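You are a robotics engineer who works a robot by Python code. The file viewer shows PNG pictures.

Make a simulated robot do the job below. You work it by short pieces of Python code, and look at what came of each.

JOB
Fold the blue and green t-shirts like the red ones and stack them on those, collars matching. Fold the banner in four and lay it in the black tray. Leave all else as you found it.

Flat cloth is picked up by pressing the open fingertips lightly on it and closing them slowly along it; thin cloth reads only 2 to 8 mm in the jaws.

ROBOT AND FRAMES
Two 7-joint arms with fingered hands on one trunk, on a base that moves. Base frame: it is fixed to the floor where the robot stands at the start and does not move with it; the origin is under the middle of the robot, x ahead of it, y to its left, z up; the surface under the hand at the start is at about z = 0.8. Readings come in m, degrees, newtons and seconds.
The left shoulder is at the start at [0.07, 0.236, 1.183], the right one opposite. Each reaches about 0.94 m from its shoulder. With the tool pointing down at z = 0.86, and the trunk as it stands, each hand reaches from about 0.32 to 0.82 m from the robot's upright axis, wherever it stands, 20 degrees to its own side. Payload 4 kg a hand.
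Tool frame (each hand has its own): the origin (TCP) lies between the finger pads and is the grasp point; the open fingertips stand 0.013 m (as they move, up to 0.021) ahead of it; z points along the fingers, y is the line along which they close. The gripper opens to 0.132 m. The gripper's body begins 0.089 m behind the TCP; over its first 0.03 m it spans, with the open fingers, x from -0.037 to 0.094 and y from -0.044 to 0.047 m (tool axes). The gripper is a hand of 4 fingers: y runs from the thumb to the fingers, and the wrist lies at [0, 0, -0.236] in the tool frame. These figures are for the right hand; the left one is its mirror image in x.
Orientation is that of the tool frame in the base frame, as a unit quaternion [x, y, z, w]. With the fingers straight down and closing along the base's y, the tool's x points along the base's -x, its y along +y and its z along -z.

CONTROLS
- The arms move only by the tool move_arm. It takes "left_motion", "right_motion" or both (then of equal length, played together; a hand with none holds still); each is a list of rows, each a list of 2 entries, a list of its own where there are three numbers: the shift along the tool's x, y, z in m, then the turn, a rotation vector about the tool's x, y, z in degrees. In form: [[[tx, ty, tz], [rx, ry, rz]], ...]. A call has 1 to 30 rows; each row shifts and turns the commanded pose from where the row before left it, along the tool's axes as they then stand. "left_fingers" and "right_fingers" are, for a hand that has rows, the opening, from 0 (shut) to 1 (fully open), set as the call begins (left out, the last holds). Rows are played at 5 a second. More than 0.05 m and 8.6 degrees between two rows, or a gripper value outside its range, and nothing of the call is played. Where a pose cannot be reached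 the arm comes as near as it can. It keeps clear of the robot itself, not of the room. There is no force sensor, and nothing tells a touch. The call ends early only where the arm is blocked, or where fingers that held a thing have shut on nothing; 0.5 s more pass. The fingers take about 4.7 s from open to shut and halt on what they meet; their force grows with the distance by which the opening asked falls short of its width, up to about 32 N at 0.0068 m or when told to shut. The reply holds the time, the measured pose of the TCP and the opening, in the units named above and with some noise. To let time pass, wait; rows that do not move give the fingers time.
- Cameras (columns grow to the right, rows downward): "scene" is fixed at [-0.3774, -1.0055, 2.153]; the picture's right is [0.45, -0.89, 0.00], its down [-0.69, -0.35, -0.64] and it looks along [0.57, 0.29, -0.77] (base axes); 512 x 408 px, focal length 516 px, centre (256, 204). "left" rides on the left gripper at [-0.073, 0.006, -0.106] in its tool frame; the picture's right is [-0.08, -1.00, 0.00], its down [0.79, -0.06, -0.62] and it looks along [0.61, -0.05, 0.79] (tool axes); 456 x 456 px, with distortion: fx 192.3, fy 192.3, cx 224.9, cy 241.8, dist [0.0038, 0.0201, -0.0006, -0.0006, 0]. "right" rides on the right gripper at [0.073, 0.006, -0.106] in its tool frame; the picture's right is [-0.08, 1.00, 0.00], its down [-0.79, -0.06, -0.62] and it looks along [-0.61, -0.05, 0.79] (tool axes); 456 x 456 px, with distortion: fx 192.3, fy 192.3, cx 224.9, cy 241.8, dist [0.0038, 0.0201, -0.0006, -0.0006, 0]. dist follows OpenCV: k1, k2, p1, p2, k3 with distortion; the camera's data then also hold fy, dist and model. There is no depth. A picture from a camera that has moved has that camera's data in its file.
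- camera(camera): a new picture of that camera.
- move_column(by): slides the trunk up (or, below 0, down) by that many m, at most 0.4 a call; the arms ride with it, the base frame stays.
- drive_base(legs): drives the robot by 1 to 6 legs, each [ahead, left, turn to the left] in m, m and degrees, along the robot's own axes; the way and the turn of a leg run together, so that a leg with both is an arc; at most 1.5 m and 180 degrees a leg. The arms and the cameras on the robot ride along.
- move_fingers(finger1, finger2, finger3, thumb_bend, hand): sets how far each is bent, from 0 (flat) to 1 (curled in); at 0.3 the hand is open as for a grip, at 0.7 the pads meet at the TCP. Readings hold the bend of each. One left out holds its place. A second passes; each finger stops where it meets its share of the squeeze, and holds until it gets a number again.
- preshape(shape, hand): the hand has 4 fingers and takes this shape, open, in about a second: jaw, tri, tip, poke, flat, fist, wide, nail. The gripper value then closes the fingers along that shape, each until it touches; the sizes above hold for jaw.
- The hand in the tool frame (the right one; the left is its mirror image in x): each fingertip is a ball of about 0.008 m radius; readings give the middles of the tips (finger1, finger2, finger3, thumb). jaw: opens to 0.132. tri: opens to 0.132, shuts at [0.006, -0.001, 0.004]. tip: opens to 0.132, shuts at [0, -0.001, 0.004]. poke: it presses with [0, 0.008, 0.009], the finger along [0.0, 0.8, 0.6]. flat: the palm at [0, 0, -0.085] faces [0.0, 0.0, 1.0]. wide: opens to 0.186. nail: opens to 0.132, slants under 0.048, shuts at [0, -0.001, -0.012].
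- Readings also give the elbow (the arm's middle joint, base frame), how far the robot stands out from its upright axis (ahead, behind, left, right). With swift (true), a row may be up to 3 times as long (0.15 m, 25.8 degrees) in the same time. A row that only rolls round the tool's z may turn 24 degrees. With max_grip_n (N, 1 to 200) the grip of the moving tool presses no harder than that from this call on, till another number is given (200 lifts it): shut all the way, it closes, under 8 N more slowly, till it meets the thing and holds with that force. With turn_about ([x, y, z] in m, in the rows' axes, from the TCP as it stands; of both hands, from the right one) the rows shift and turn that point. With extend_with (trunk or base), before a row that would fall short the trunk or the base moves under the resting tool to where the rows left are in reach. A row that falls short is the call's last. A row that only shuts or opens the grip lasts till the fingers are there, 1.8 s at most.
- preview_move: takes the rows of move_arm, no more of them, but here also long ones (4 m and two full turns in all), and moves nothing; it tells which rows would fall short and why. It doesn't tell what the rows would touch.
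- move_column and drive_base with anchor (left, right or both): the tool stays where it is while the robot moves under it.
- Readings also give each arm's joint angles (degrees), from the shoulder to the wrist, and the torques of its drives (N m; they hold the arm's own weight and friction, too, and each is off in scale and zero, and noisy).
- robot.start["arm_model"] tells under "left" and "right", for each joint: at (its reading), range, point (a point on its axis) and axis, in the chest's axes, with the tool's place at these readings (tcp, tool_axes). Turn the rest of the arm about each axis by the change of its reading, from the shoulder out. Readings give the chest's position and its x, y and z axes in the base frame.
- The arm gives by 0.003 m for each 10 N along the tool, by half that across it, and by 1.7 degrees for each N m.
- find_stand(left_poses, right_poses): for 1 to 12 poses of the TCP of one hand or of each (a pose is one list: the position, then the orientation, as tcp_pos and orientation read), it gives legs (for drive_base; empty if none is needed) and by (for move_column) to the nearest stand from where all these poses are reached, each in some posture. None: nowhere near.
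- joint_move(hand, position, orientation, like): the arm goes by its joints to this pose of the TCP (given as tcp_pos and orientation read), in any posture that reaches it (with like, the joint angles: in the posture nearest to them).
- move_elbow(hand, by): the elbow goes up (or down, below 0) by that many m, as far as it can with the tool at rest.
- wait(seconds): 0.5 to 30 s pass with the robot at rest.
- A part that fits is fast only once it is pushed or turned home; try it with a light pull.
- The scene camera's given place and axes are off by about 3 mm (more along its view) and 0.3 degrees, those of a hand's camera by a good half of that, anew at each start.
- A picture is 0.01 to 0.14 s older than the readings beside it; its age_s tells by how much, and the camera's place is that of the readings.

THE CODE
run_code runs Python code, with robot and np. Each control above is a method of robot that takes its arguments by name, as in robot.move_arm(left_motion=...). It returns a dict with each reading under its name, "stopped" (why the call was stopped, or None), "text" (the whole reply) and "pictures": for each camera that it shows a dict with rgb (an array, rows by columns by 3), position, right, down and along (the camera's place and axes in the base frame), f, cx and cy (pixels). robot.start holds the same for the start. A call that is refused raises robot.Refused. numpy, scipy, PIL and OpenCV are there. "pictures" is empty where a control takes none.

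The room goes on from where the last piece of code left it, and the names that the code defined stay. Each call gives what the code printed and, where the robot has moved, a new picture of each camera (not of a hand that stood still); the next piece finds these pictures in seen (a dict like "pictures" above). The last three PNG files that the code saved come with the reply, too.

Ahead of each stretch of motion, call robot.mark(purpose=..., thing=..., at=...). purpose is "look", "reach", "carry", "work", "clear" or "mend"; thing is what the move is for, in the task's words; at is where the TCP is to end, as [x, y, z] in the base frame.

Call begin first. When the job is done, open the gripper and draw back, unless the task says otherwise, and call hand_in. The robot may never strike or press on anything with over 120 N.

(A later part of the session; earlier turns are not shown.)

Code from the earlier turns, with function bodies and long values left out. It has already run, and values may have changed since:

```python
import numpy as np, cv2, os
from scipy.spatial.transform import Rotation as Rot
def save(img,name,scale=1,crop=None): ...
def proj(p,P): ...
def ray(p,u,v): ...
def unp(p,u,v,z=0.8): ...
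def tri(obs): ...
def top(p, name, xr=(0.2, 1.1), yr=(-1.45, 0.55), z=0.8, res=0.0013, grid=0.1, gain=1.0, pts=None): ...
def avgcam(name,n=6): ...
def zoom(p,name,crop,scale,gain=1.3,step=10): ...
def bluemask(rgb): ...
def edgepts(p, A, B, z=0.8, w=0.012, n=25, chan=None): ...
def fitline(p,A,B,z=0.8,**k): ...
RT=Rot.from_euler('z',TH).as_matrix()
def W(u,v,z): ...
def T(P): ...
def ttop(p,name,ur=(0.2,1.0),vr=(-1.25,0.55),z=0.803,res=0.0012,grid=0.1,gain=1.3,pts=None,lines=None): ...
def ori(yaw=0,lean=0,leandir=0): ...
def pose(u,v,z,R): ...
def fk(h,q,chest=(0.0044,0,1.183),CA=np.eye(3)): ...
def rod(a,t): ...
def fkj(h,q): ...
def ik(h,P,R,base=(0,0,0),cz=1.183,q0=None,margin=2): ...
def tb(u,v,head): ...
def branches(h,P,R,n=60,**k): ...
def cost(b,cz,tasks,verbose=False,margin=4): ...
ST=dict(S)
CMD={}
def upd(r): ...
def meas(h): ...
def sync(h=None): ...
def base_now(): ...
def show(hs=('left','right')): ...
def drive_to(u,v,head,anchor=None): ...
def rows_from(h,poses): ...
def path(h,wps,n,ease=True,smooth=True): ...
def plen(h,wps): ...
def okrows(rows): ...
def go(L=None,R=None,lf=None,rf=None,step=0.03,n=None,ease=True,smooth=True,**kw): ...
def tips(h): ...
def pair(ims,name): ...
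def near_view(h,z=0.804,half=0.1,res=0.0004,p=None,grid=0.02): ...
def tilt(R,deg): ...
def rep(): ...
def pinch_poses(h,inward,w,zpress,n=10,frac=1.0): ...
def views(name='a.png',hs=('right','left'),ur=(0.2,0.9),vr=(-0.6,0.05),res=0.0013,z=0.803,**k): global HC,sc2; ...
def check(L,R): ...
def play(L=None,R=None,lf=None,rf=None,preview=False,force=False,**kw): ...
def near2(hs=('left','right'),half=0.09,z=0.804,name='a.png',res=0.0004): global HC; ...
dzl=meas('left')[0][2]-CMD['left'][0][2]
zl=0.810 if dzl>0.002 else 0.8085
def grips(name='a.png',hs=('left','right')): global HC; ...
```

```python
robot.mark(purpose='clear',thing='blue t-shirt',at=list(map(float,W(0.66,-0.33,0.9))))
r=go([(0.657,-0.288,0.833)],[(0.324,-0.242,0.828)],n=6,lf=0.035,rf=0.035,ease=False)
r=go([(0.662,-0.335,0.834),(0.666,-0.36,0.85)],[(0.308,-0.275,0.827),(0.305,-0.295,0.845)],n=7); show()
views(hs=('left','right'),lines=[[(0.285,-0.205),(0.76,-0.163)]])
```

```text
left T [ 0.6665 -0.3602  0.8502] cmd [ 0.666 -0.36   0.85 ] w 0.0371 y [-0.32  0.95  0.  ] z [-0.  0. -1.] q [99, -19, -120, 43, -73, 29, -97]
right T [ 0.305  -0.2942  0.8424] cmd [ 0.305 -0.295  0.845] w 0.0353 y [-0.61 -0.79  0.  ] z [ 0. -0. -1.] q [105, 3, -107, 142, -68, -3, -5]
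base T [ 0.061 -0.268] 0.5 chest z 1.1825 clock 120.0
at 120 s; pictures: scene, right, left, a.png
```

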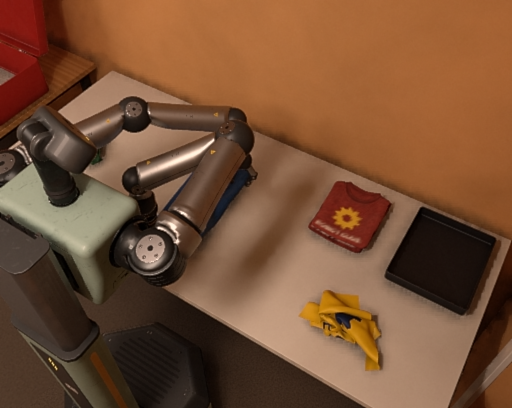

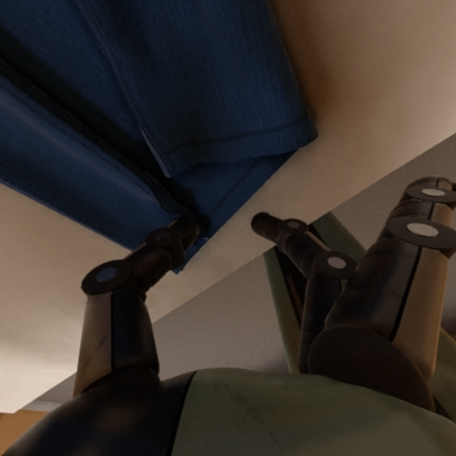

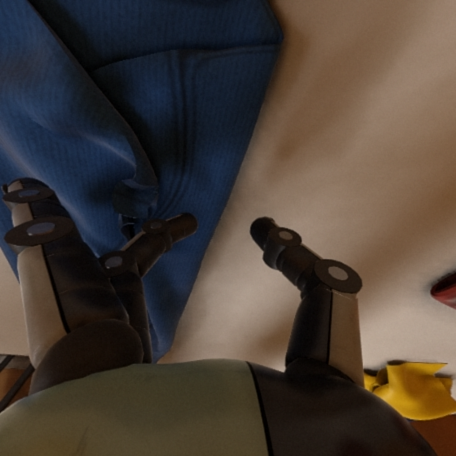

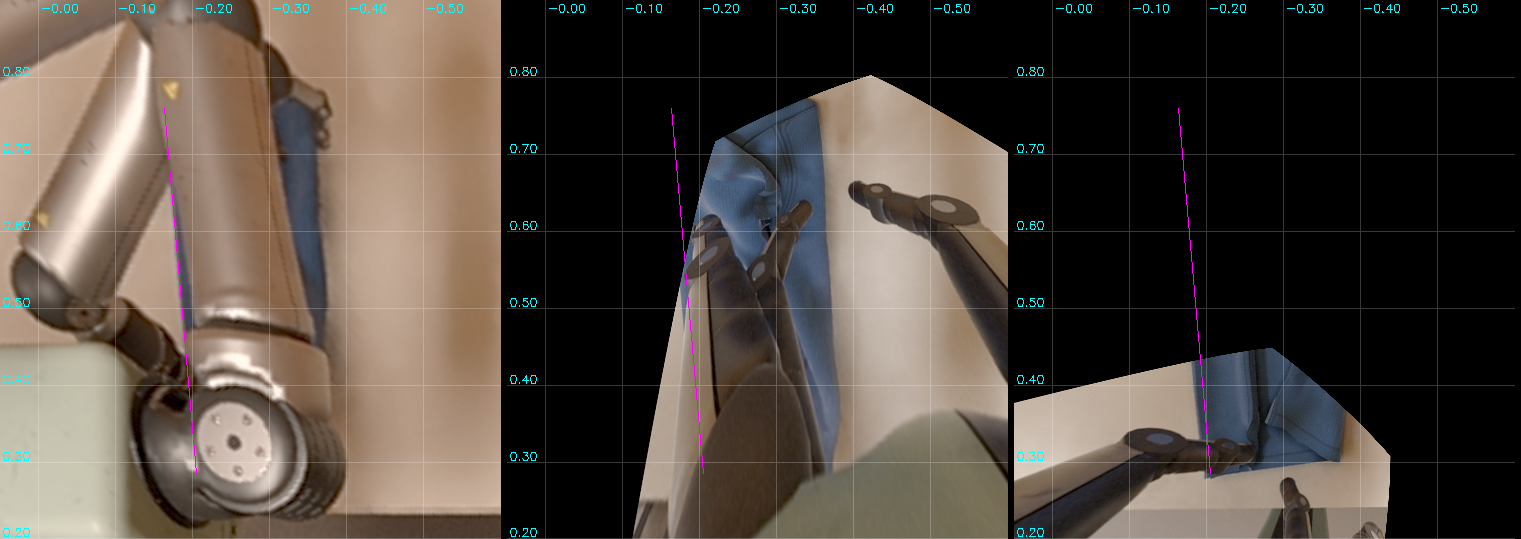

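```python
for cz in (1.183,1.23):
  for bu in (0.06,0.03):
    print(cz,bu)
    c=cost(tb(bu,-0.268,0.5),cz,[('left',[(0.745,-0.183,0.812,ori(95)),(0.53,-0.2,1.03,ori(95)),(0.33,-0.22,0.84,ori(95)),(0.29,-0.22,0.845,ori(95))]),('right',[(0.755,-0.34,0.812,ori(95)),(0.54,-0.355,1.03,ori(95)),(0.34,-0.37,0.84,ori(95)),(0.30,-0.37,0.845,ori(95))])],True,margin=1)
Lw=[(0.69,-0.29,0.90,ori(40)),(0.72,-0.15,0.92,ori(90))]; Rw=[(0.40,-0.33,0.89,ori(135)),(0.55,-0.40,0.93,ori(115)),(0.72,-0.385,0.92,ori(95))]
go(Lw,Rw,preview=True)
```

```text
1.183 0.06
   left [ 0.745 -0.183  0.812] [  89.   -8. -120.   25.  -76.   27.  -49.] 0.0 0.0 elbow [ 0.47 -0.1   1.17]
   left [ 0.53 -0.2   1.03] [ 121.   21. -101.  106.  -83.   28.   -2.] 0.0 0.0 elbow [0.42 0.07 1.35]
   left [ 0.33 -0.22  0.84] [ 100.   11. -106.  140.  -74.   -4.   41.] 0.0 0.0 elbow [0.47 0.01 1.24]
   left [ 0.29  -0.22   0.845] [ 92.   7. -99. 143. -83.  -4.  50.] 0.004 1.4 elbow [ 0.48 -0.01  1.2 ]
   right [ 0.755 -0.34   0.812] [  91.  -10. -133.   25.  -69.   39.  -52.] 0.0 0.0 elbow [ 0.47 -0.42  1.17]
   right [ 0.54  -0.355  1.03 ] [ 124.   24. -106.  107.  -80.   30.  -13.] 0.0 0.0 elbow [ 0.41 -0.61  1.36]
   right [ 0.34 -0.37  0.84] [  92.   25. -100.  143.  -83.   -5.   23.] 0.004 1.4 elbow [ 0.46 -0.62  1.19]
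   right [ 0.3   -0.37   0.845] [  92.   19. -100.  143.  -83.   -1.   29.] 0.018 5.9 elbow [ 0.47 -0.59  1.19]
1.183 0.03
   left [ 0.745 -0.183  0.812] [  91.  -12. -146.   24.  -59.   50.  -35.] 0.003 1.2 elbow [ 0.44 -0.12  1.16]
   left [ 0.53 -0.2   1.03] [ 129.   17. -115.  101.  -71.   34.   -4.] 0.0 0.0 elbow [0.37 0.04 1.39]
   left [ 0.33 -0.22  0.84] [ 110.   11. -115.  136.  -62.   -1.   35.] 0.0 0.0 elbow [0.43 0.01 1.29]
   left [ 0.29  -0.22   0.845] [ 103.   10. -107.  141.  -70.   -3.   44.] 0.0 0.0 elbow [ 0.44 -0.    1.26]
   right [ 0.755 -0.34   0.812] [  91.  -12. -146.   23.  -57.   49.  -43.] 0.005 2.3 elbow [ 0.44 -0.41  1.16]
   right [ 0.54  -0.355  1.03 ] [ 132.   19. -119.  102.  -68.   35.  -15.] 0.0 0.0 elbow [ 0.36 -0.59  1.4 ]
   right [ 0.34 -0.37  0.84] [ 111.   22. -120.  141.  -61.   -3.   18.] 0.0 0.0 elbow [ 0.42 -0.6   1.29]
   right [ 0.3   -0.37   0.845] [  93.   24. -100.  143.  -83.   -3.   24.] 0.009 2.7 elbow [ 0.43 -0.61  1.19]
1.23 0.06
   left [ 0.745 -0.183  0.812] [  85.  -10. -131.   23.  -68.   34.  -44.] 0.0 0.0 elbow [ 0.46 -0.11  1.18]
   left [ 0.53 -0.2   1.03] [ 117.   21. -104.  108.  -79.   23.    1.] 0.0 0.0 elbow [0.43 0.07 1.38]
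   left [ 0.33 -0.22  0.84] [  95.   10. -113.  136.  -71.  -12.   37.] 0.0 0.0 elbow [0.47 0.   1.25]
   left [ 0.29  -0.22   0.845] [  90.    6. -108.  141.  -78.  -14.   47.] 0.0 0.0 elbow [ 0.48 -0.02  1.22]
   right [ 0.755 -0.34   0.812] [  87.  -11. -142.   25.  -59.   43.  -45.] 0.0 0.0 elbow [ 0.47 -0.41  1.19]
   right [ 0.54  -0.355  1.03 ] [ 125.   23. -115.  110.  -69.   27.   -9.] 0.0 0.0 elbow [ 0.41 -0.61  1.41]
   right [ 0.34 -0.37  0.84] [ 102.   19. -122.  141.  -63.  -14.   21.] 0.0 0.0 elbow [ 0.47 -0.59  1.28]
   right [ 0.3   -0.37   0.845] [  85.   20. -106.  143.  -83.  -14.   28.] 0.009 2.5 elbow [ 0.47 -0.59  1.19]
1.23 0.03
   left [ 0.745 -0.183  0.812] [  86.  -12. -146.   21.  -55.   47.  -33.] 0.005 2.1 elbow [ 0.43 -0.12  1.18]
   left [ 0.53 -0.2   1.03] [ 124.   17. -116.  103.  -68.   29.   -2.] 0.0 0.0 elbow [0.39 0.04 1.41]
   left [ 0.33 -0.22  0.84] [ 104.    9. -120.  132.  -60.   -8.   32.] 0.0 0.0 elbow [ 0.44 -0.    1.3 ]
   left [ 0.29  -0.22   0.845] [ 100.    7. -116.  138.  -65.  -11.   41.] 0.0 0.0 elbow [ 0.44 -0.02  1.28]
   right [ 0.755 -0.34   0.812] [  86.  -12. -146.   21.  -54.   46.  -42.] 0.007 3.2 elbow [ 0.43 -0.41  1.18]
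   right [ 0.54  -0.355  1.03 ] [ 128.   19. -122.  104.  -64.   30.  -12.] 0.0 0.0 elbow [ 0.38 -0.59  1.42]
   right [ 0.34 -0.37  0.84] [ 106.   19. -126.  137.  -57.  -10.   16.] 0.0 0.0 elbow [ 0.43 -0.59  1.31]
   right [ 0.3   -0.37   0.845] [  96.   21. -115.  143.  -71.  -14.   24.] 0.0 0.0 elbow [ 0.44 -0.6   1.25]
PREVIEW ok
at 120 s; pictures: scene
```

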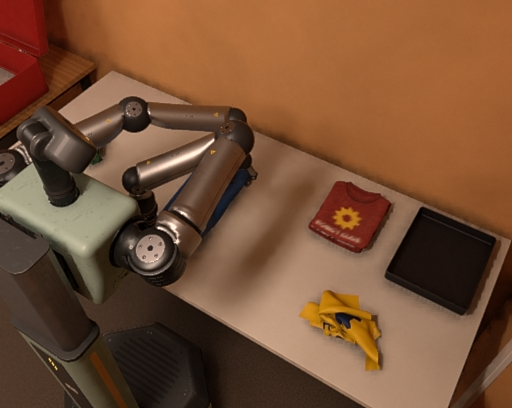

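```python
robot.mark(purpose='reach',thing='blue t-shirt',at=list(map(float,W(0.745,-0.183,0.815))))
r=go(Lw,Rw,lf=0.042,rf=0.042,step=0.028); show()
views(hs=('left','right'),ur=(0.25,0.85),vr=(-0.46,-0.08),res=0.0008,grid=0.05,z=0.808)
```

```text
left T [ 0.7208 -0.15    0.92  ] cmd [ 0.72 -0.15  0.92] w 0.0425 y [-1.  0.  0.] z [-0.  0. -1.] q [109, 8, -122, 60, -74, 30, -39]
right T [ 0.7193 -0.3836  0.9196] cmd [ 0.72  -0.385  0.92 ] w 0.0414 y [-1.   -0.09 -0.  ] z [ 0. -0. -1.] q [110, 10, -122, 64, -72, 29, -41]
base T [ 0.061 -0.268] 0.5 chest z 1.1835 clock 124.7
at 125 s; pictures: scene, right, left, a.png
```

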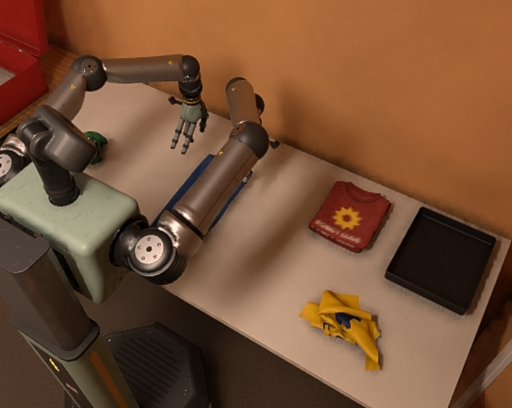

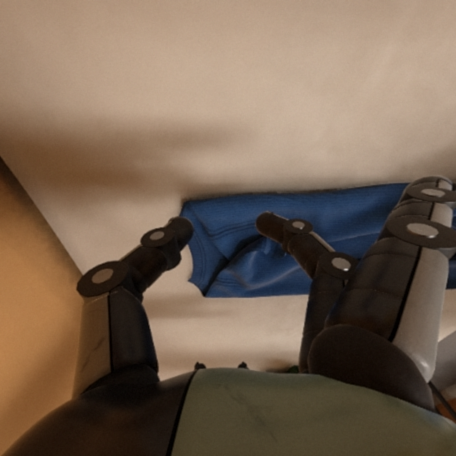

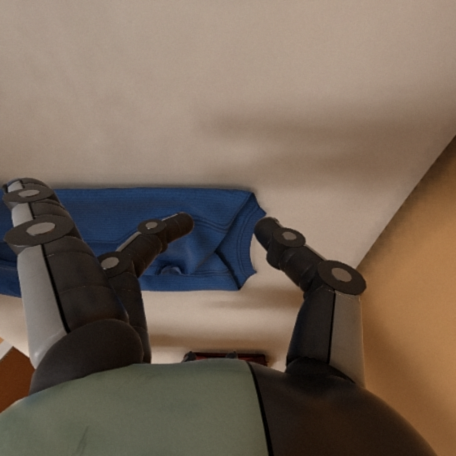

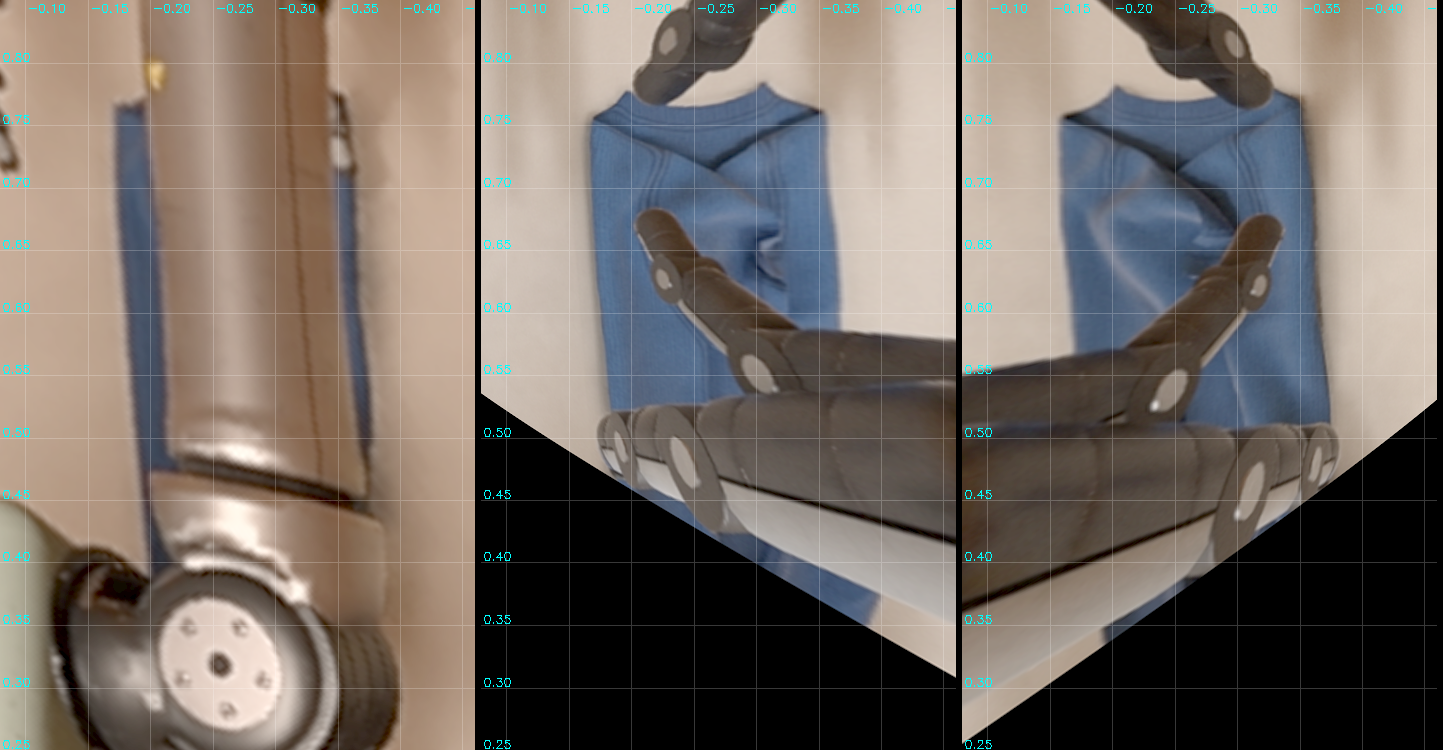

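```python
def oL(yaw=96,out=5,fwd=0):   # left hand, body leaning outward by out; fingers leaning forward (+u turned by yaw-90) by fwd
    a=np.radians(yaw-90); ax=RT@np.array([np.sin(a),-np.cos(a),0])
    return Rot.from_rotvec(ax*np.radians(fwd))*ori(yaw,out,yaw-180)
def oR(yaw=96,out=5,fwd=0):
    a=np.radians(yaw-90); ax=RT@np.array([np.sin(a),-np.cos(a),0])
    return Rot.from_rotvec(ax*np.radians(fwd))*ori(yaw,out,yaw)
print(T(oL(90,5,30).apply([0,0,1])),T(oR(90,5,-30).apply([0,0,1])))
for bu in (0.0,-0.02):
    print('hem',bu); cost(tb(bu,-0.275,0.5),1.183,[('left',[(0.3225,-0.219,0.812,oL()),(0.45,-0.207,1.0,oL())]),('right',[(0.3395,-0.35,0.812,oR()),(0.46,-0.34,1.0,oR())])],True,margin=2)
for fw in (-20,-35):
  for un in (0.5,0.57):
    for cz in (1.183,1.3):
        print('nose far',fw,un,cz); cost(tb(0.10,-0.3,0),cz,[('left',[(un,-0.23,0.82,oL(90,5,fw))])],True,margin=2)
```

```text
[ 0.49809735 -0.08715574 -0.86272992] [-0.49809735  0.08715574 -0.86272992]
hem 0.0
   left [ 0.322 -0.219  0.812] [  92.   23. -106.  133.  -73.  -10.   24.] 0.0 0.0 elbow [0.4  0.07 1.19]
   left [ 0.45  -0.207  1.   ] [113.  27. -94. 114. -82.  21.   4.] 0.0 0.0 elbow [0.36 0.1  1.31]
   right [ 0.34  -0.35   0.812] [  95.   28. -108.  132.  -70.   -8.    6.] 0.0 0.0 elbow [ 0.39 -0.64  1.2 ]
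   right [ 0.46 -0.34  1.  ] [114.  27. -96. 112. -81.  23. -10.] 0.0 0.0 elbow [ 0.37 -0.64  1.31]
hem -0.02
   left [ 0.322 -0.219  0.812] [  92.   24. -105.  130.  -73.   -9.   20.] 0.0 0.0 elbow [0.38 0.08 1.19]
   left [ 0.45  -0.207  1.   ] [113.  26. -96. 109. -82.  21.   0.] 0.0 0.0 elbow [0.35 0.09 1.31]
   right [ 0.34  -0.35   0.812] [  95.   29. -108.  129.  -70.   -7.    3.] 0.0 0.0 elbow [ 0.37 -0.65  1.2 ]
   right [ 0.46 -0.34  1.  ] [114.  26. -97. 107. -82.  23. -14.] 0.0 0.0 elbow [ 0.35 -0.63  1.31]
nose far -20 0.5 1.183
   left [ 0.5  -0.23  0.82] [  93.   25. -106.  104.  -74.   20.  -10.] 0.0 0.0 elbow [0.5  0.05 1.19]
nose far -20 0.5 1.3
   left [ 0.5  -0.23  0.82] [  80.   21. -111.   92.  -68.   11.  -18.] 0.0 0.0 elbow [0.5  0.03 1.23]
nose far -20 0.57 1.183
   left [ 0.57 -0.23  0.82] [  92.   19. -105.   85.  -79.   23.  -24.] 0.0 0.0 elbow [0.51 0.02 1.19]
nose far -20 0.57 1.3
   left [ 0.57 -0.23  0.82] [  81.   15. -110.   74.  -71.   17.  -30.] 0.0 0.0 elbow [ 0.51 -0.01  1.24]
nose far -35 0.5 1.183
   left [ 0.5  -0.23  0.82] [  89.   18. -107.   86.  -82.   35.  -23.] 0.0 0.0 elbow [0.51 0.02 1.17]
nose far -35 0.5 1.3
   left [ 0.5  -0.23  0.82] [  78.   12. -113.   72.  -76.   30.  -31.] 0.0 0.0 elbow [ 0.51 -0.02  1.22]
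nose far -35 0.57 1.183
   left [ 0.57 -0.23  0.82] [  94.    6. -121.   64.  -82.   49.  -38.] 0.0 0.0 elbow [ 0.52 -0.05  1.19]
nose far -35 0.57 1.3
   left [ 0.57 -0.23  0.82] [  79.   -2. -125.   42.  -81.   46.  -49.] 0.0 0.0 elbow [ 0.51 -0.1   1.22]
at 125 s; pictures: none, as the robot has not moved
```

```python
robot.mark(purpose='reach',thing='blue t-shirt',at=list(map(float,W(0.3225,-0.219,0.815))))
drive_to(0.0,-0.275,0.5)
r=go([(0.48,-0.19,0.91,oL()),(0.3225,-0.219,0.855,oL())],[(0.49,-0.375,0.91,oR()),(0.3395,-0.35,0.855,oR())],lf=0.04,rf=0.04,step=0.03); show()
near2(half=0.1,z=0.807)
```

```text
left T [ 0.3227 -0.2192  0.8551] cmd [ 0.3225 -0.219   0.855 ] w 0.04 y [-0.99 -0.1  -0.  ] z [ 0.01 -0.08 -1.  ] q [105, 21, -108, 137, -67, -2, 29]
right T [ 0.3389 -0.3497  0.8552] cmd [ 0.3395 -0.35    0.855 ] w 0.0396 y [-0.99 -0.1   0.  ] z [-0.01  0.08 -1.  ] q [105, 27, -110, 136, -67, 0, 12]
base T [ 0.001 -0.276] 0.7 chest z 1.1826 clock 129.1
at 129 s; pictures: scene, right, left, a.png
```

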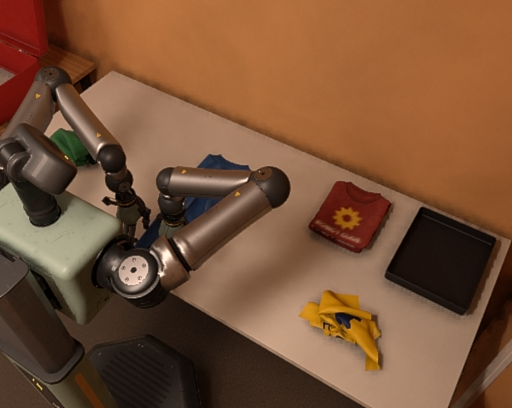

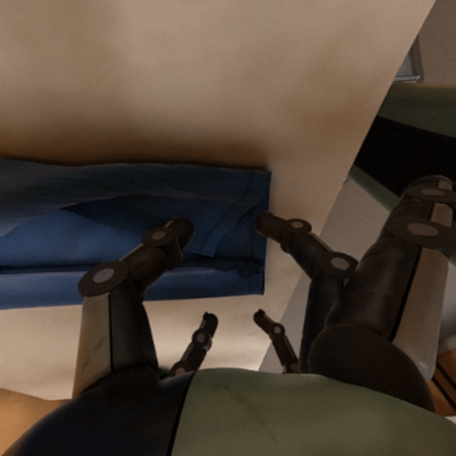

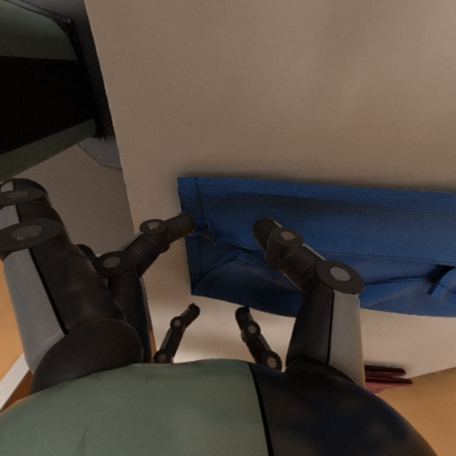

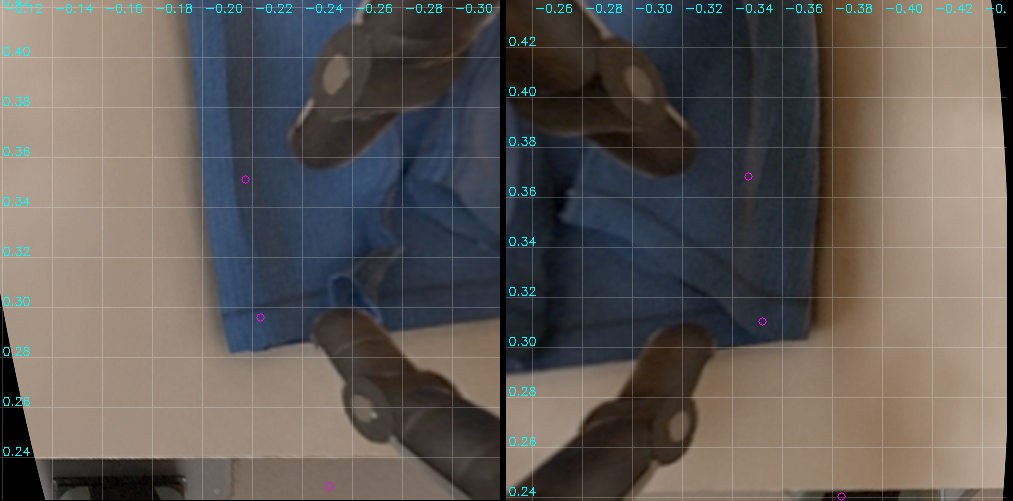

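```python
def dz(h): return meas(h)[0][2]-CMD[h][0][2]
def press(L=None,R=None,want=0.003,n=6):
    """go down to the given points, then correct so that each hand lags by about 'want'"""
    d0={h:dz(h) for h in ('left','right')}
    go([L] if L else None,[R] if R else None,n=n)
    Z={}
    for it in range(3):
        need=False;tg={}
        for h,w in (('left',L),('right',R)):
            if w is None: continue
            lag=dz(h)-d0[h]; c=T(CMD[h][0]); print(h,'z %.4f lag %.1f'%(c[2],lag*1000),end='; ')
            if lag<0.0015: need=True; c[2]-=0.003
            else: c[2]-=np.clip(want-lag,-0.004,0.002)
            tg[h]=c; Z[h]=c[2]
        print()
        if not need: break
        go([tuple(tg['left'])] if L else None,[tuple(tg['right'])] if R else None,n=1)
    return Z
Z=press((0.3225,-0.224,0.8135),(0.342,-0.35,0.8145),want=0.0035)
d=(0.995,0.1)
r=play(pinch_poses('left',d,0.04,Z['left'],n=9,frac=0.9),pinch_poses('right',d,0.04,Z['right'],n=9,frac=0.9),lf=0,rf=0,max_grip_n=12); rep(); grips()
```

```text
left z 0.8135 lag 1.6; right z 0.8145 lag 3.7; 
left dz 2.4 z 0.8116 w 0.0108 tipz [-0.0088  0.0024 -0.008   0.002 ] tq [16.77, 1.02, 5.91, 0.58, -0.05, -0.15, 0.16]
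right dz 2.7 z 0.8147 w 0.0083 tipz [-0.0087  0.0047 -0.0057  0.0028] tq [14.66, -0.32, 3.46, 0.63, -0.09, 0.1, 0.01]
at 133 s; pictures: scene, right, left, a.png
```

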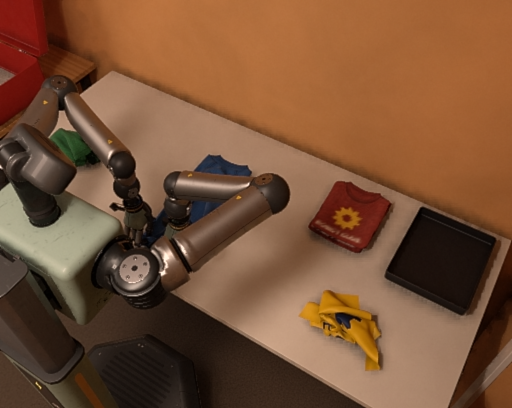

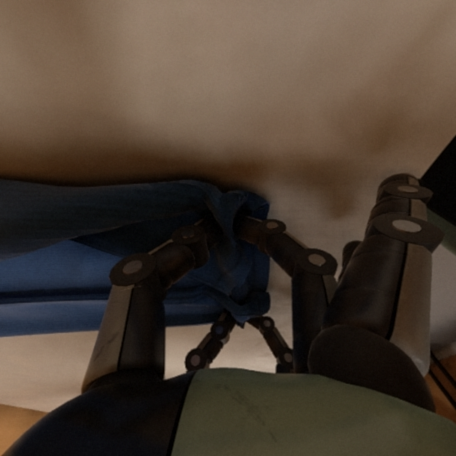

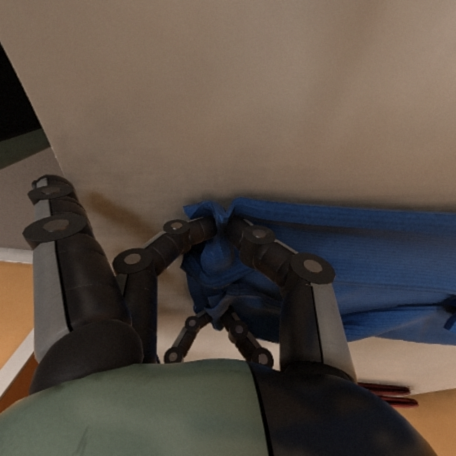

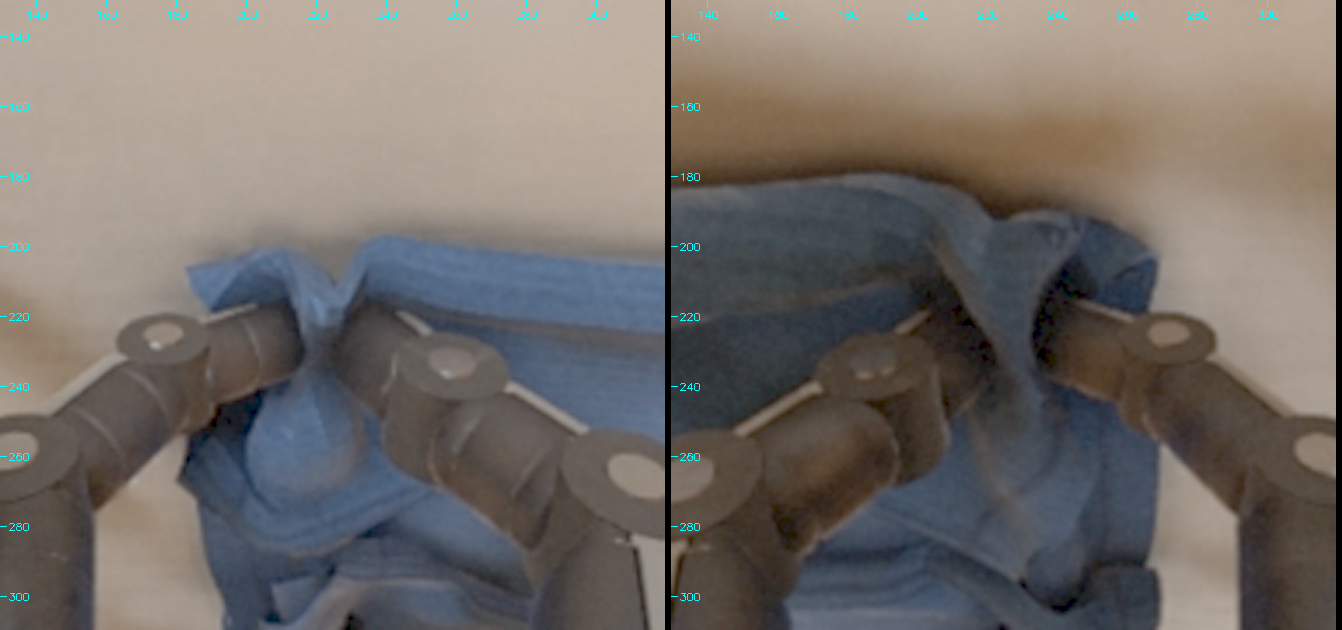

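```python
robot.mark(purpose='work',thing='blue t-shirt',at=list(map(float,W(0.728,-0.199,0.84))))
r=go([(0.352,-0.222,0.865,oL()),(0.40,-0.219,0.925,oL()),(0.485,-0.214,0.968,oL(95))],[(0.37,-0.347,0.865,oR()),(0.415,-0.344,0.925,oR()),(0.497,-0.339,0.968,oR(95))],n=14)
print(ST['left_width'],ST['right_width'])
drive_to(0.085,-0.27,0.5); show()
r=go([(0.645,-0.204,0.94,oL(93)),(0.705,-0.20,0.885,oL(92)),(0.726,-0.199,0.842,oL(92))],[(0.648,-0.33,0.94,oR(93)),(0.705,-0.326,0.885,oR(92)),(0.725,-0.325,0.842,oR(92))],n=13); show()
views(hs=('left','right'),ur=(0.4,0.9),vr=(-0.46,-0.08),res=0.0008,grid=0.05,z=0.812)
```

```text
0.0097 0.0079
left T [ 0.5697 -0.2093  0.9675] cmd [ 0.5697 -0.2093  0.9675] w 0.0097 y [-1.   -0.09 -0.  ] z [ 0.01 -0.08 -1.  ] q [119, 23, -110, 109, -69, 23, 2]
right T [ 0.5812 -0.3344  0.968 ] cmd [ 0.5812 -0.3344  0.968 ] w 0.0079 y [-1.   -0.08  0.  ] z [-0.01  0.09 -1.  ] q [119, 24, -110, 107, -70, 24, -11]
base T [ 0.087 -0.267] 0.4 chest z 1.1823 clock 138.6
left T [ 0.7262 -0.1992  0.8424] cmd [ 0.726 -0.199  0.842] w 0.0097 y [-1.   -0.03 -0.01] z [ 0.01 -0.09 -1.  ] q [103, 9, -123, 68, -61, 25, -26]
right T [ 0.726  -0.3246  0.8421] cmd [ 0.725 -0.325  0.842] w 0.0083 y [-1.   -0.04 -0.  ] z [ 0.    0.09 -1.  ] q [102, 8, -121, 67, -62, 25, -30]
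base T [ 0.087 -0.267] 0.4 chest z 1.1827 clock 141.9
at 142 s; pictures: scene, right, left, a.png
```

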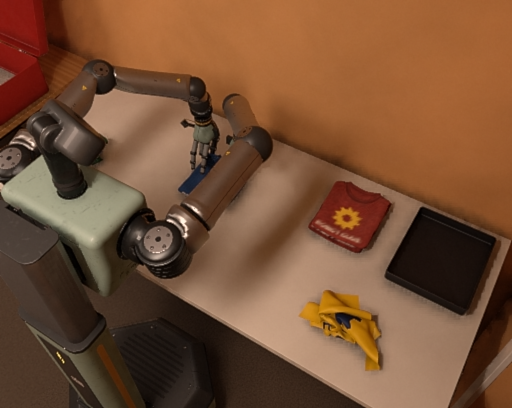

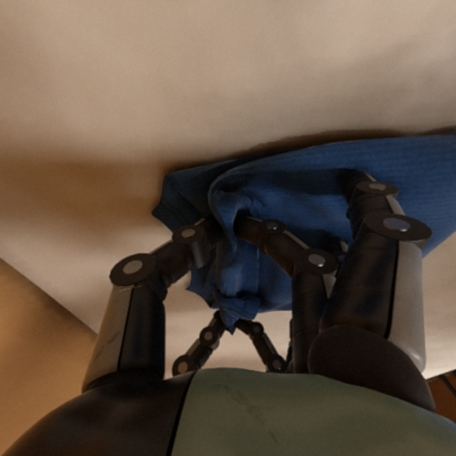

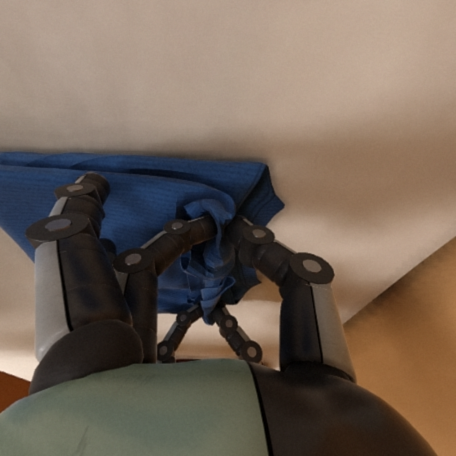

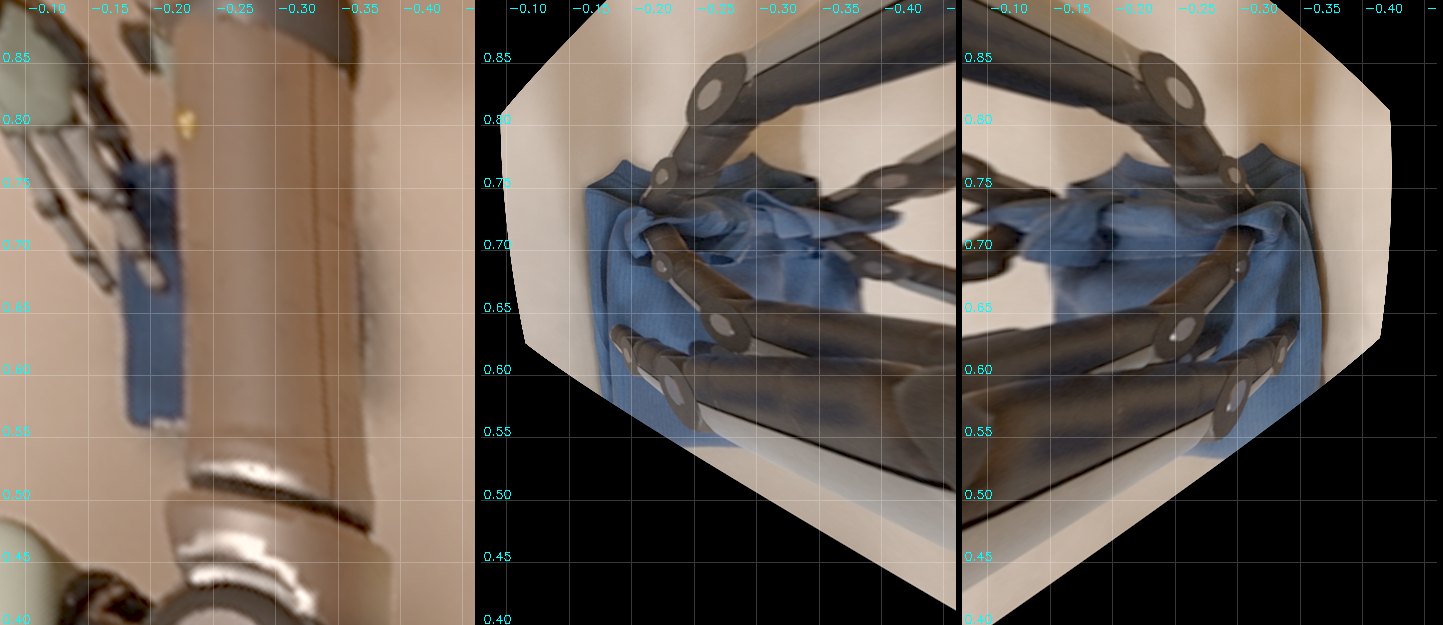

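```python
robot.mark(purpose='clear',thing='blue t-shirt',at=list(map(float,W(0.78,-0.18,0.9))))
r=go([(0.729,-0.199,0.834)],[(0.728,-0.325,0.834)],n=6,lf=0.036,rf=0.036,ease=False)
r=go([(0.765,-0.197,0.833),(0.80,-0.195,0.836)],[(0.764,-0.323,0.833),(0.80,-0.321,0.836)],n=8); show()
pair([avgcam(h,2)['rgb'] for h in ('left','right')],'a.png')
```

```text
left T [ 0.8011 -0.1949  0.8373] cmd [ 0.8   -0.195  0.836] w 0.0374 y [-1.   -0.03 -0.  ] z [ 0.01 -0.09 -1.  ] q [99, -6, -144, 39, -50, 49, -28]
right T [ 0.8022 -0.3202  0.8367] cmd [ 0.8   -0.321  0.836] w 0.036 y [-1.   -0.04 -0.  ] z [ 0.    0.09 -1.  ] q [95, -10, -141, 28, -58, 50, -40]
base T [ 0.087 -0.267] 0.4 chest z 1.1828 clock 146.6
at 147 s; pictures: scene, right, left, a.png
```

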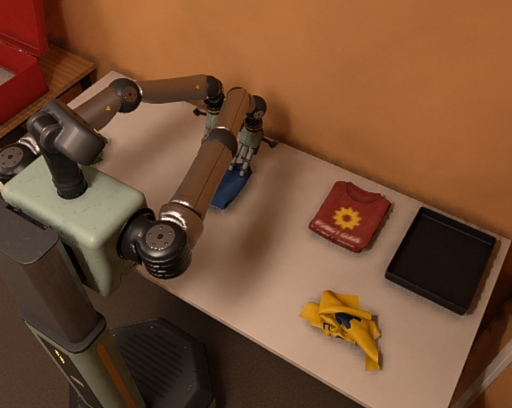

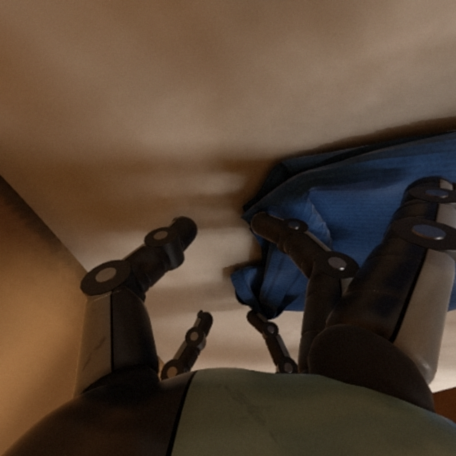

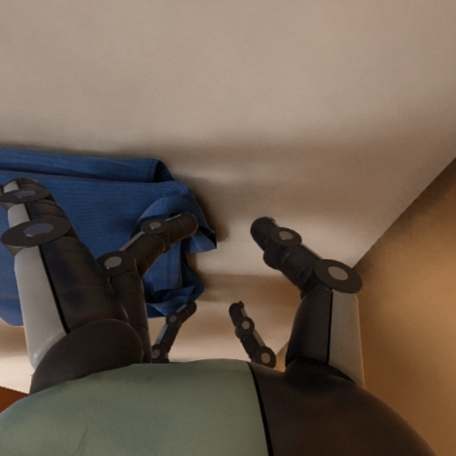

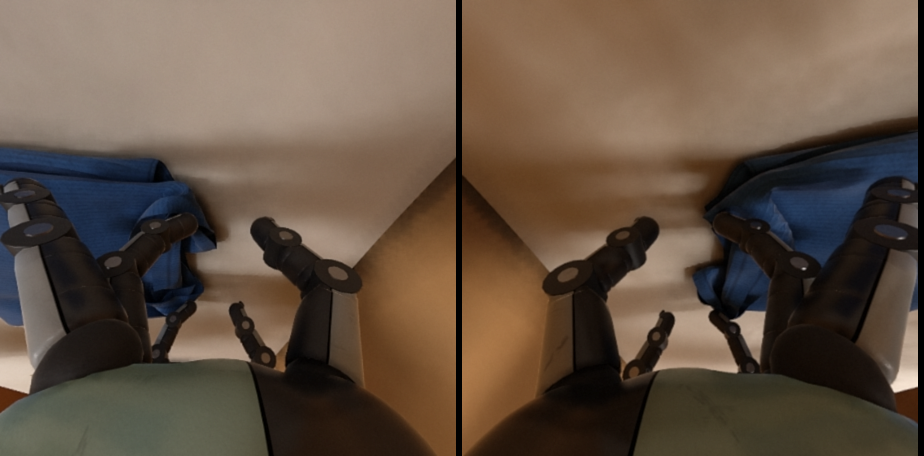

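```python
robot.mark(purpose='reach',thing='blue t-shirt',at=list(map(float,W(0.66,-0.27,0.83))))
r=go([(0.80,-0.185,0.875),(0.72,-0.08,0.93),(0.64,0.0,0.95,oL(80,0))],[(0.80,-0.32,0.875),(0.73,-0.30,0.915,ori(115)),(0.665,-0.27,0.905,ori(135))],rf=0.12,n=14); show()
views(hs=('left','right'),ur=(0.45,0.9),vr=(-0.46,-0.08),res=0.0008,grid=0.05,z=0.818)
```

```text
left T [0.6397 0.0019 0.9504] cmd [ 0.64 -0.    0.95] w 0.0374 y [-0.98  0.18 -0.  ] z [ 0. -0. -1.] q [124, 38, -127, 98, -72, 23, -45]
right T [ 0.6646 -0.2695  0.9051] cmd [ 0.665 -0.27   0.905] w 0.1202 y [-0.71 -0.71 -0.  ] z [ 0. -0. -1.] q [115, 2, -124, 80, -61, 30, -56]
base T [ 0.087 -0.267] 0.4 chest z 1.1833 clock 150.1
at 150 s; pictures: scene, right, left, a.png
```

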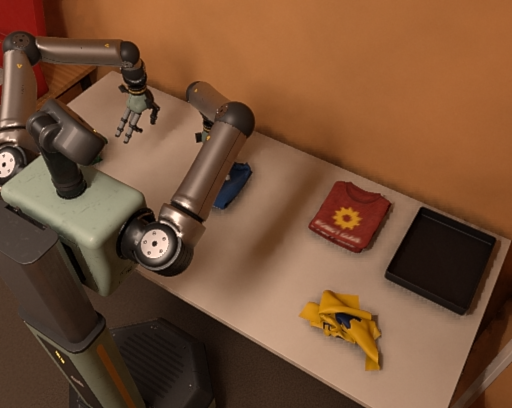

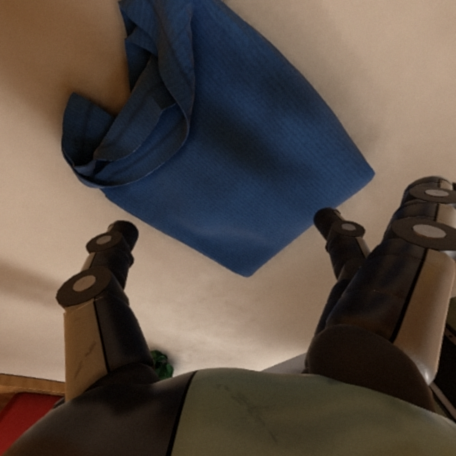

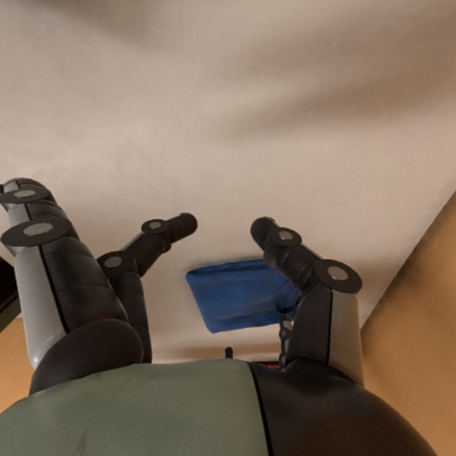

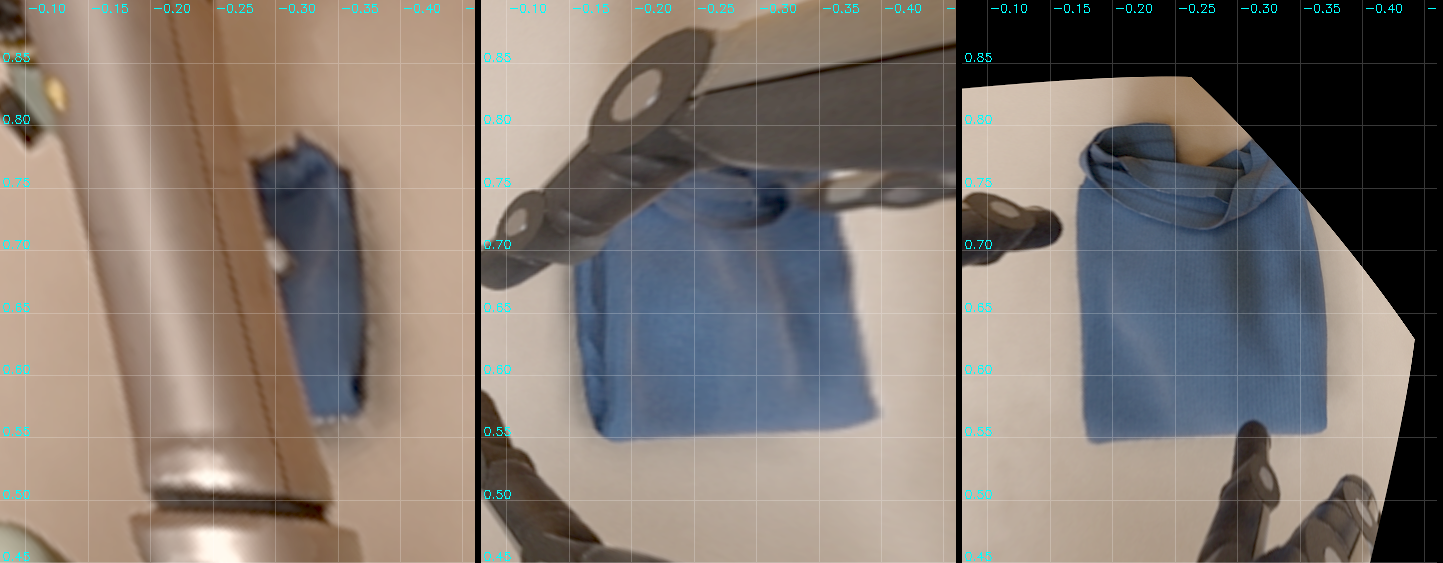

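```python
rA=HC['right']; lA=HC['left']
pair([zoom(rA,None,(50,0,230,210),4,gain=2.2,step=20),zoom(lA,None,(180,245,320,345),6,gain=2.2,step=20)],'a.png')
for z in (0.82,0.83,0.84,0.85):
    print(z,T(unp(rA,186,143,z)).round(3),[T(unp(lA,*q,z)).round(3) for q in ((277,293),(279,305))])
```

```text
0.82 [ 0.715 -0.274  0.82 ] [array([ 0.718, -0.249,  0.82 ]), array([ 0.725, -0.291,  0.82 ])]
0.83 [ 0.715 -0.277  0.83 ] [array([ 0.715, -0.235,  0.83 ]), array([ 0.722, -0.275,  0.83 ])]
0.84 [ 0.715 -0.279  0.84 ] [array([ 0.712, -0.222,  0.84 ]), array([ 0.718, -0.26 ,  0.84 ])]
0.85 [ 0.715 -0.282  0.85 ] [array([ 0.709, -0.208,  0.85 ]), array([ 0.715, -0.244,  0.85 ])]
at 150 s; pictures: a.png
```

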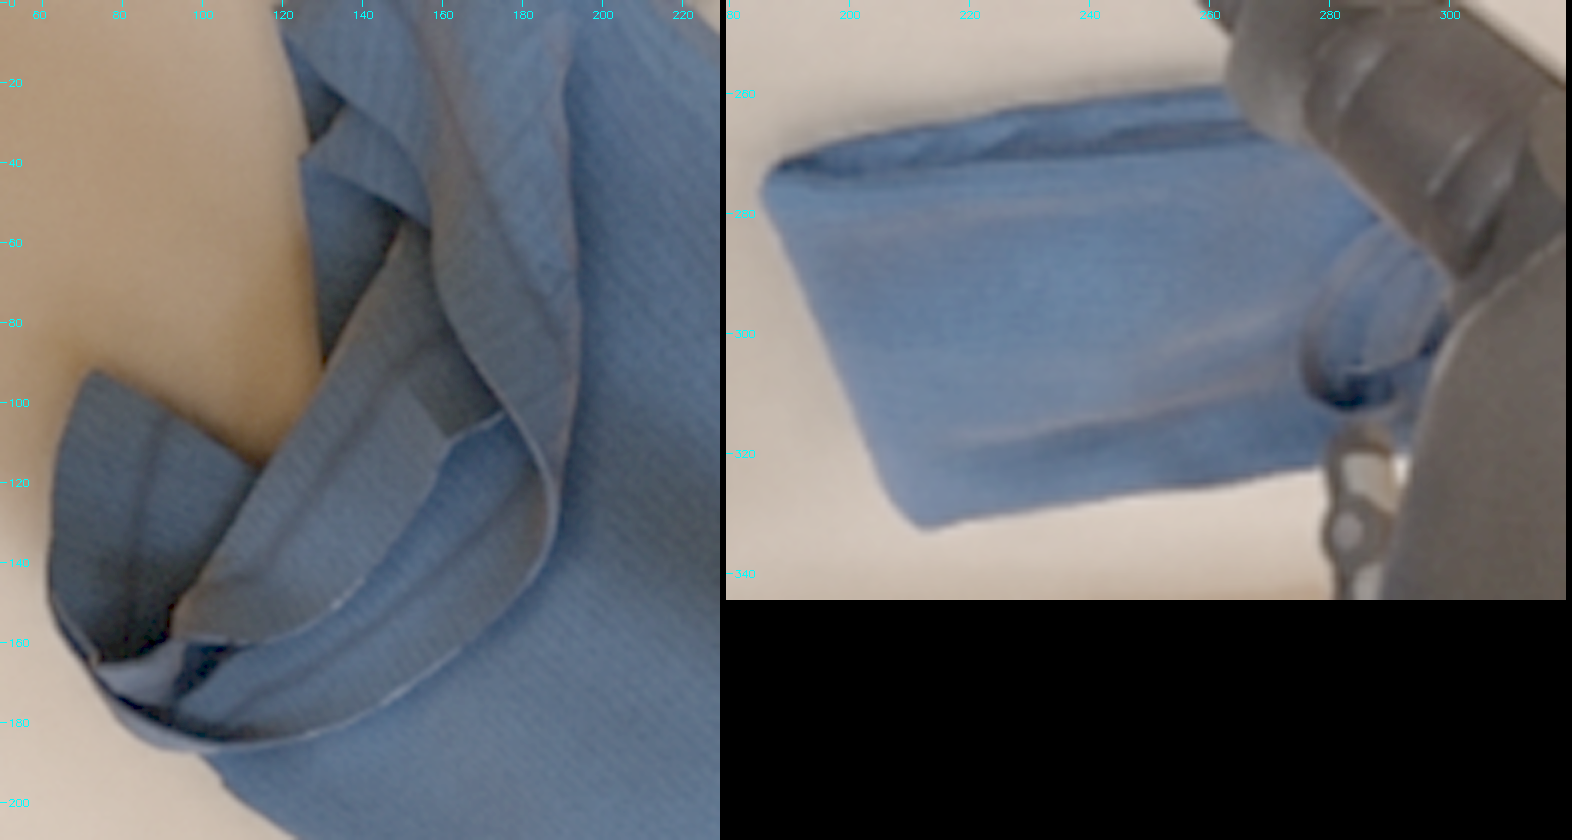

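```python
robot.mark(purpose='work',thing='blue t-shirt',at=list(map(float,W(0.725,-0.262,0.845))))
RR=tilt(ori(100),-9)
r=go(None,[(0.625,-0.278,0.875,RR),(0.622,-0.278,0.851,RR),(0.66,-0.274,0.849,RR),(0.70,-0.271,0.847,RR),(0.735,-0.268,0.846,RR)],n=18); print(tips('right').round(3))
r=go(None,[(0.735,-0.268,0.87,RR),(0.67,-0.27,0.89,ori(135))],n=7)
views(hs=('left','right'),ur=(0.45,0.9),vr=(-0.46,-0.08),res=0.0008,grid=0.05,z=0.818)
```

```text
right hand would fall short: row 18 (row 18: joint 3 at its end (1 is at the shoulder); short by 0.01 m and 0.0 degrees; another posture of the arm reaches the last pose; with extend_with the robot looks for a place from which the rows are in reach)
right fingertips at the last pose, as now bent (base frame): [[0.614, -0.362, 0.874], [0.642, -0.336, 0.851], [0.61, -0.316, 0.874], [0.778, -0.324, 0.832]]
Traceback (most recent call last):
  File "code63", line 4, in <module>
    r=go(None,[(0.625,-0.278,0.875,RR),(0.622,-0.278,0.851,RR),(0.66,-0.274,0.849,RR),(0.70,-0.271,0.847,RR),(0.735,-0.268,0.846,RR)],n=18); print(tips('right').round(3))
  File "code12", line 62, in go
    return play(PL,PR,lf,rf,**kw)
  File "code38", line 13, in play
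    if not ok and not force: print(t[:900]); raise RuntimeError('preview says out of reach; nothing moved')
                                             ^^^^^^^^^^^^^^^^^^^^^^^^^^^^^^^^^^^^^^^^^^^^^^^^^^^^^^^^^^^^^^
RuntimeError: preview says out of reach; nothing moved
at 150 s; pictures: scene
```

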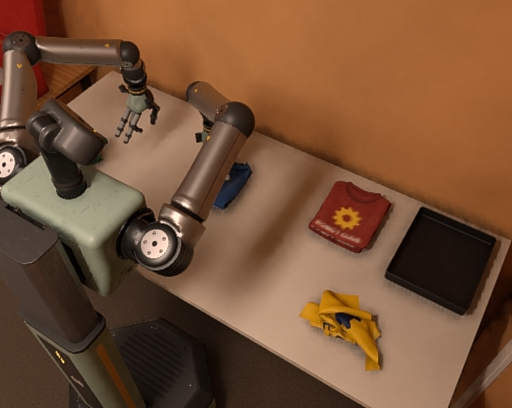

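```python
RR=tilt(ori(100),-9); R2=tilt(ori(100),-3)
r=go(None,[(0.625,-0.278,0.875,RR),(0.622,-0.278,0.851,RR),(0.66,-0.274,0.849,RR),(0.695,-0.271,0.845,tilt(ori(100),-6)),(0.728,-0.268,0.841,R2)],n=18); print(tips('right').round(3))
r=go(None,[(0.725,-0.268,0.87,R2),(0.67,-0.27,0.89,ori(135))],n=7)
views(hs=('left','right'),ur=(0.45,0.9),vr=(-0.46,-0.08),res=0.0008,grid=0.05,z=0.818)
```

```text
[[ 0.634 -0.308  0.86 ]
 [ 0.662 -0.279  0.84 ]
 [ 0.625 -0.262  0.859]
 [ 0.798 -0.255  0.835]]
at 157 s; pictures: scene, right, a.png
```

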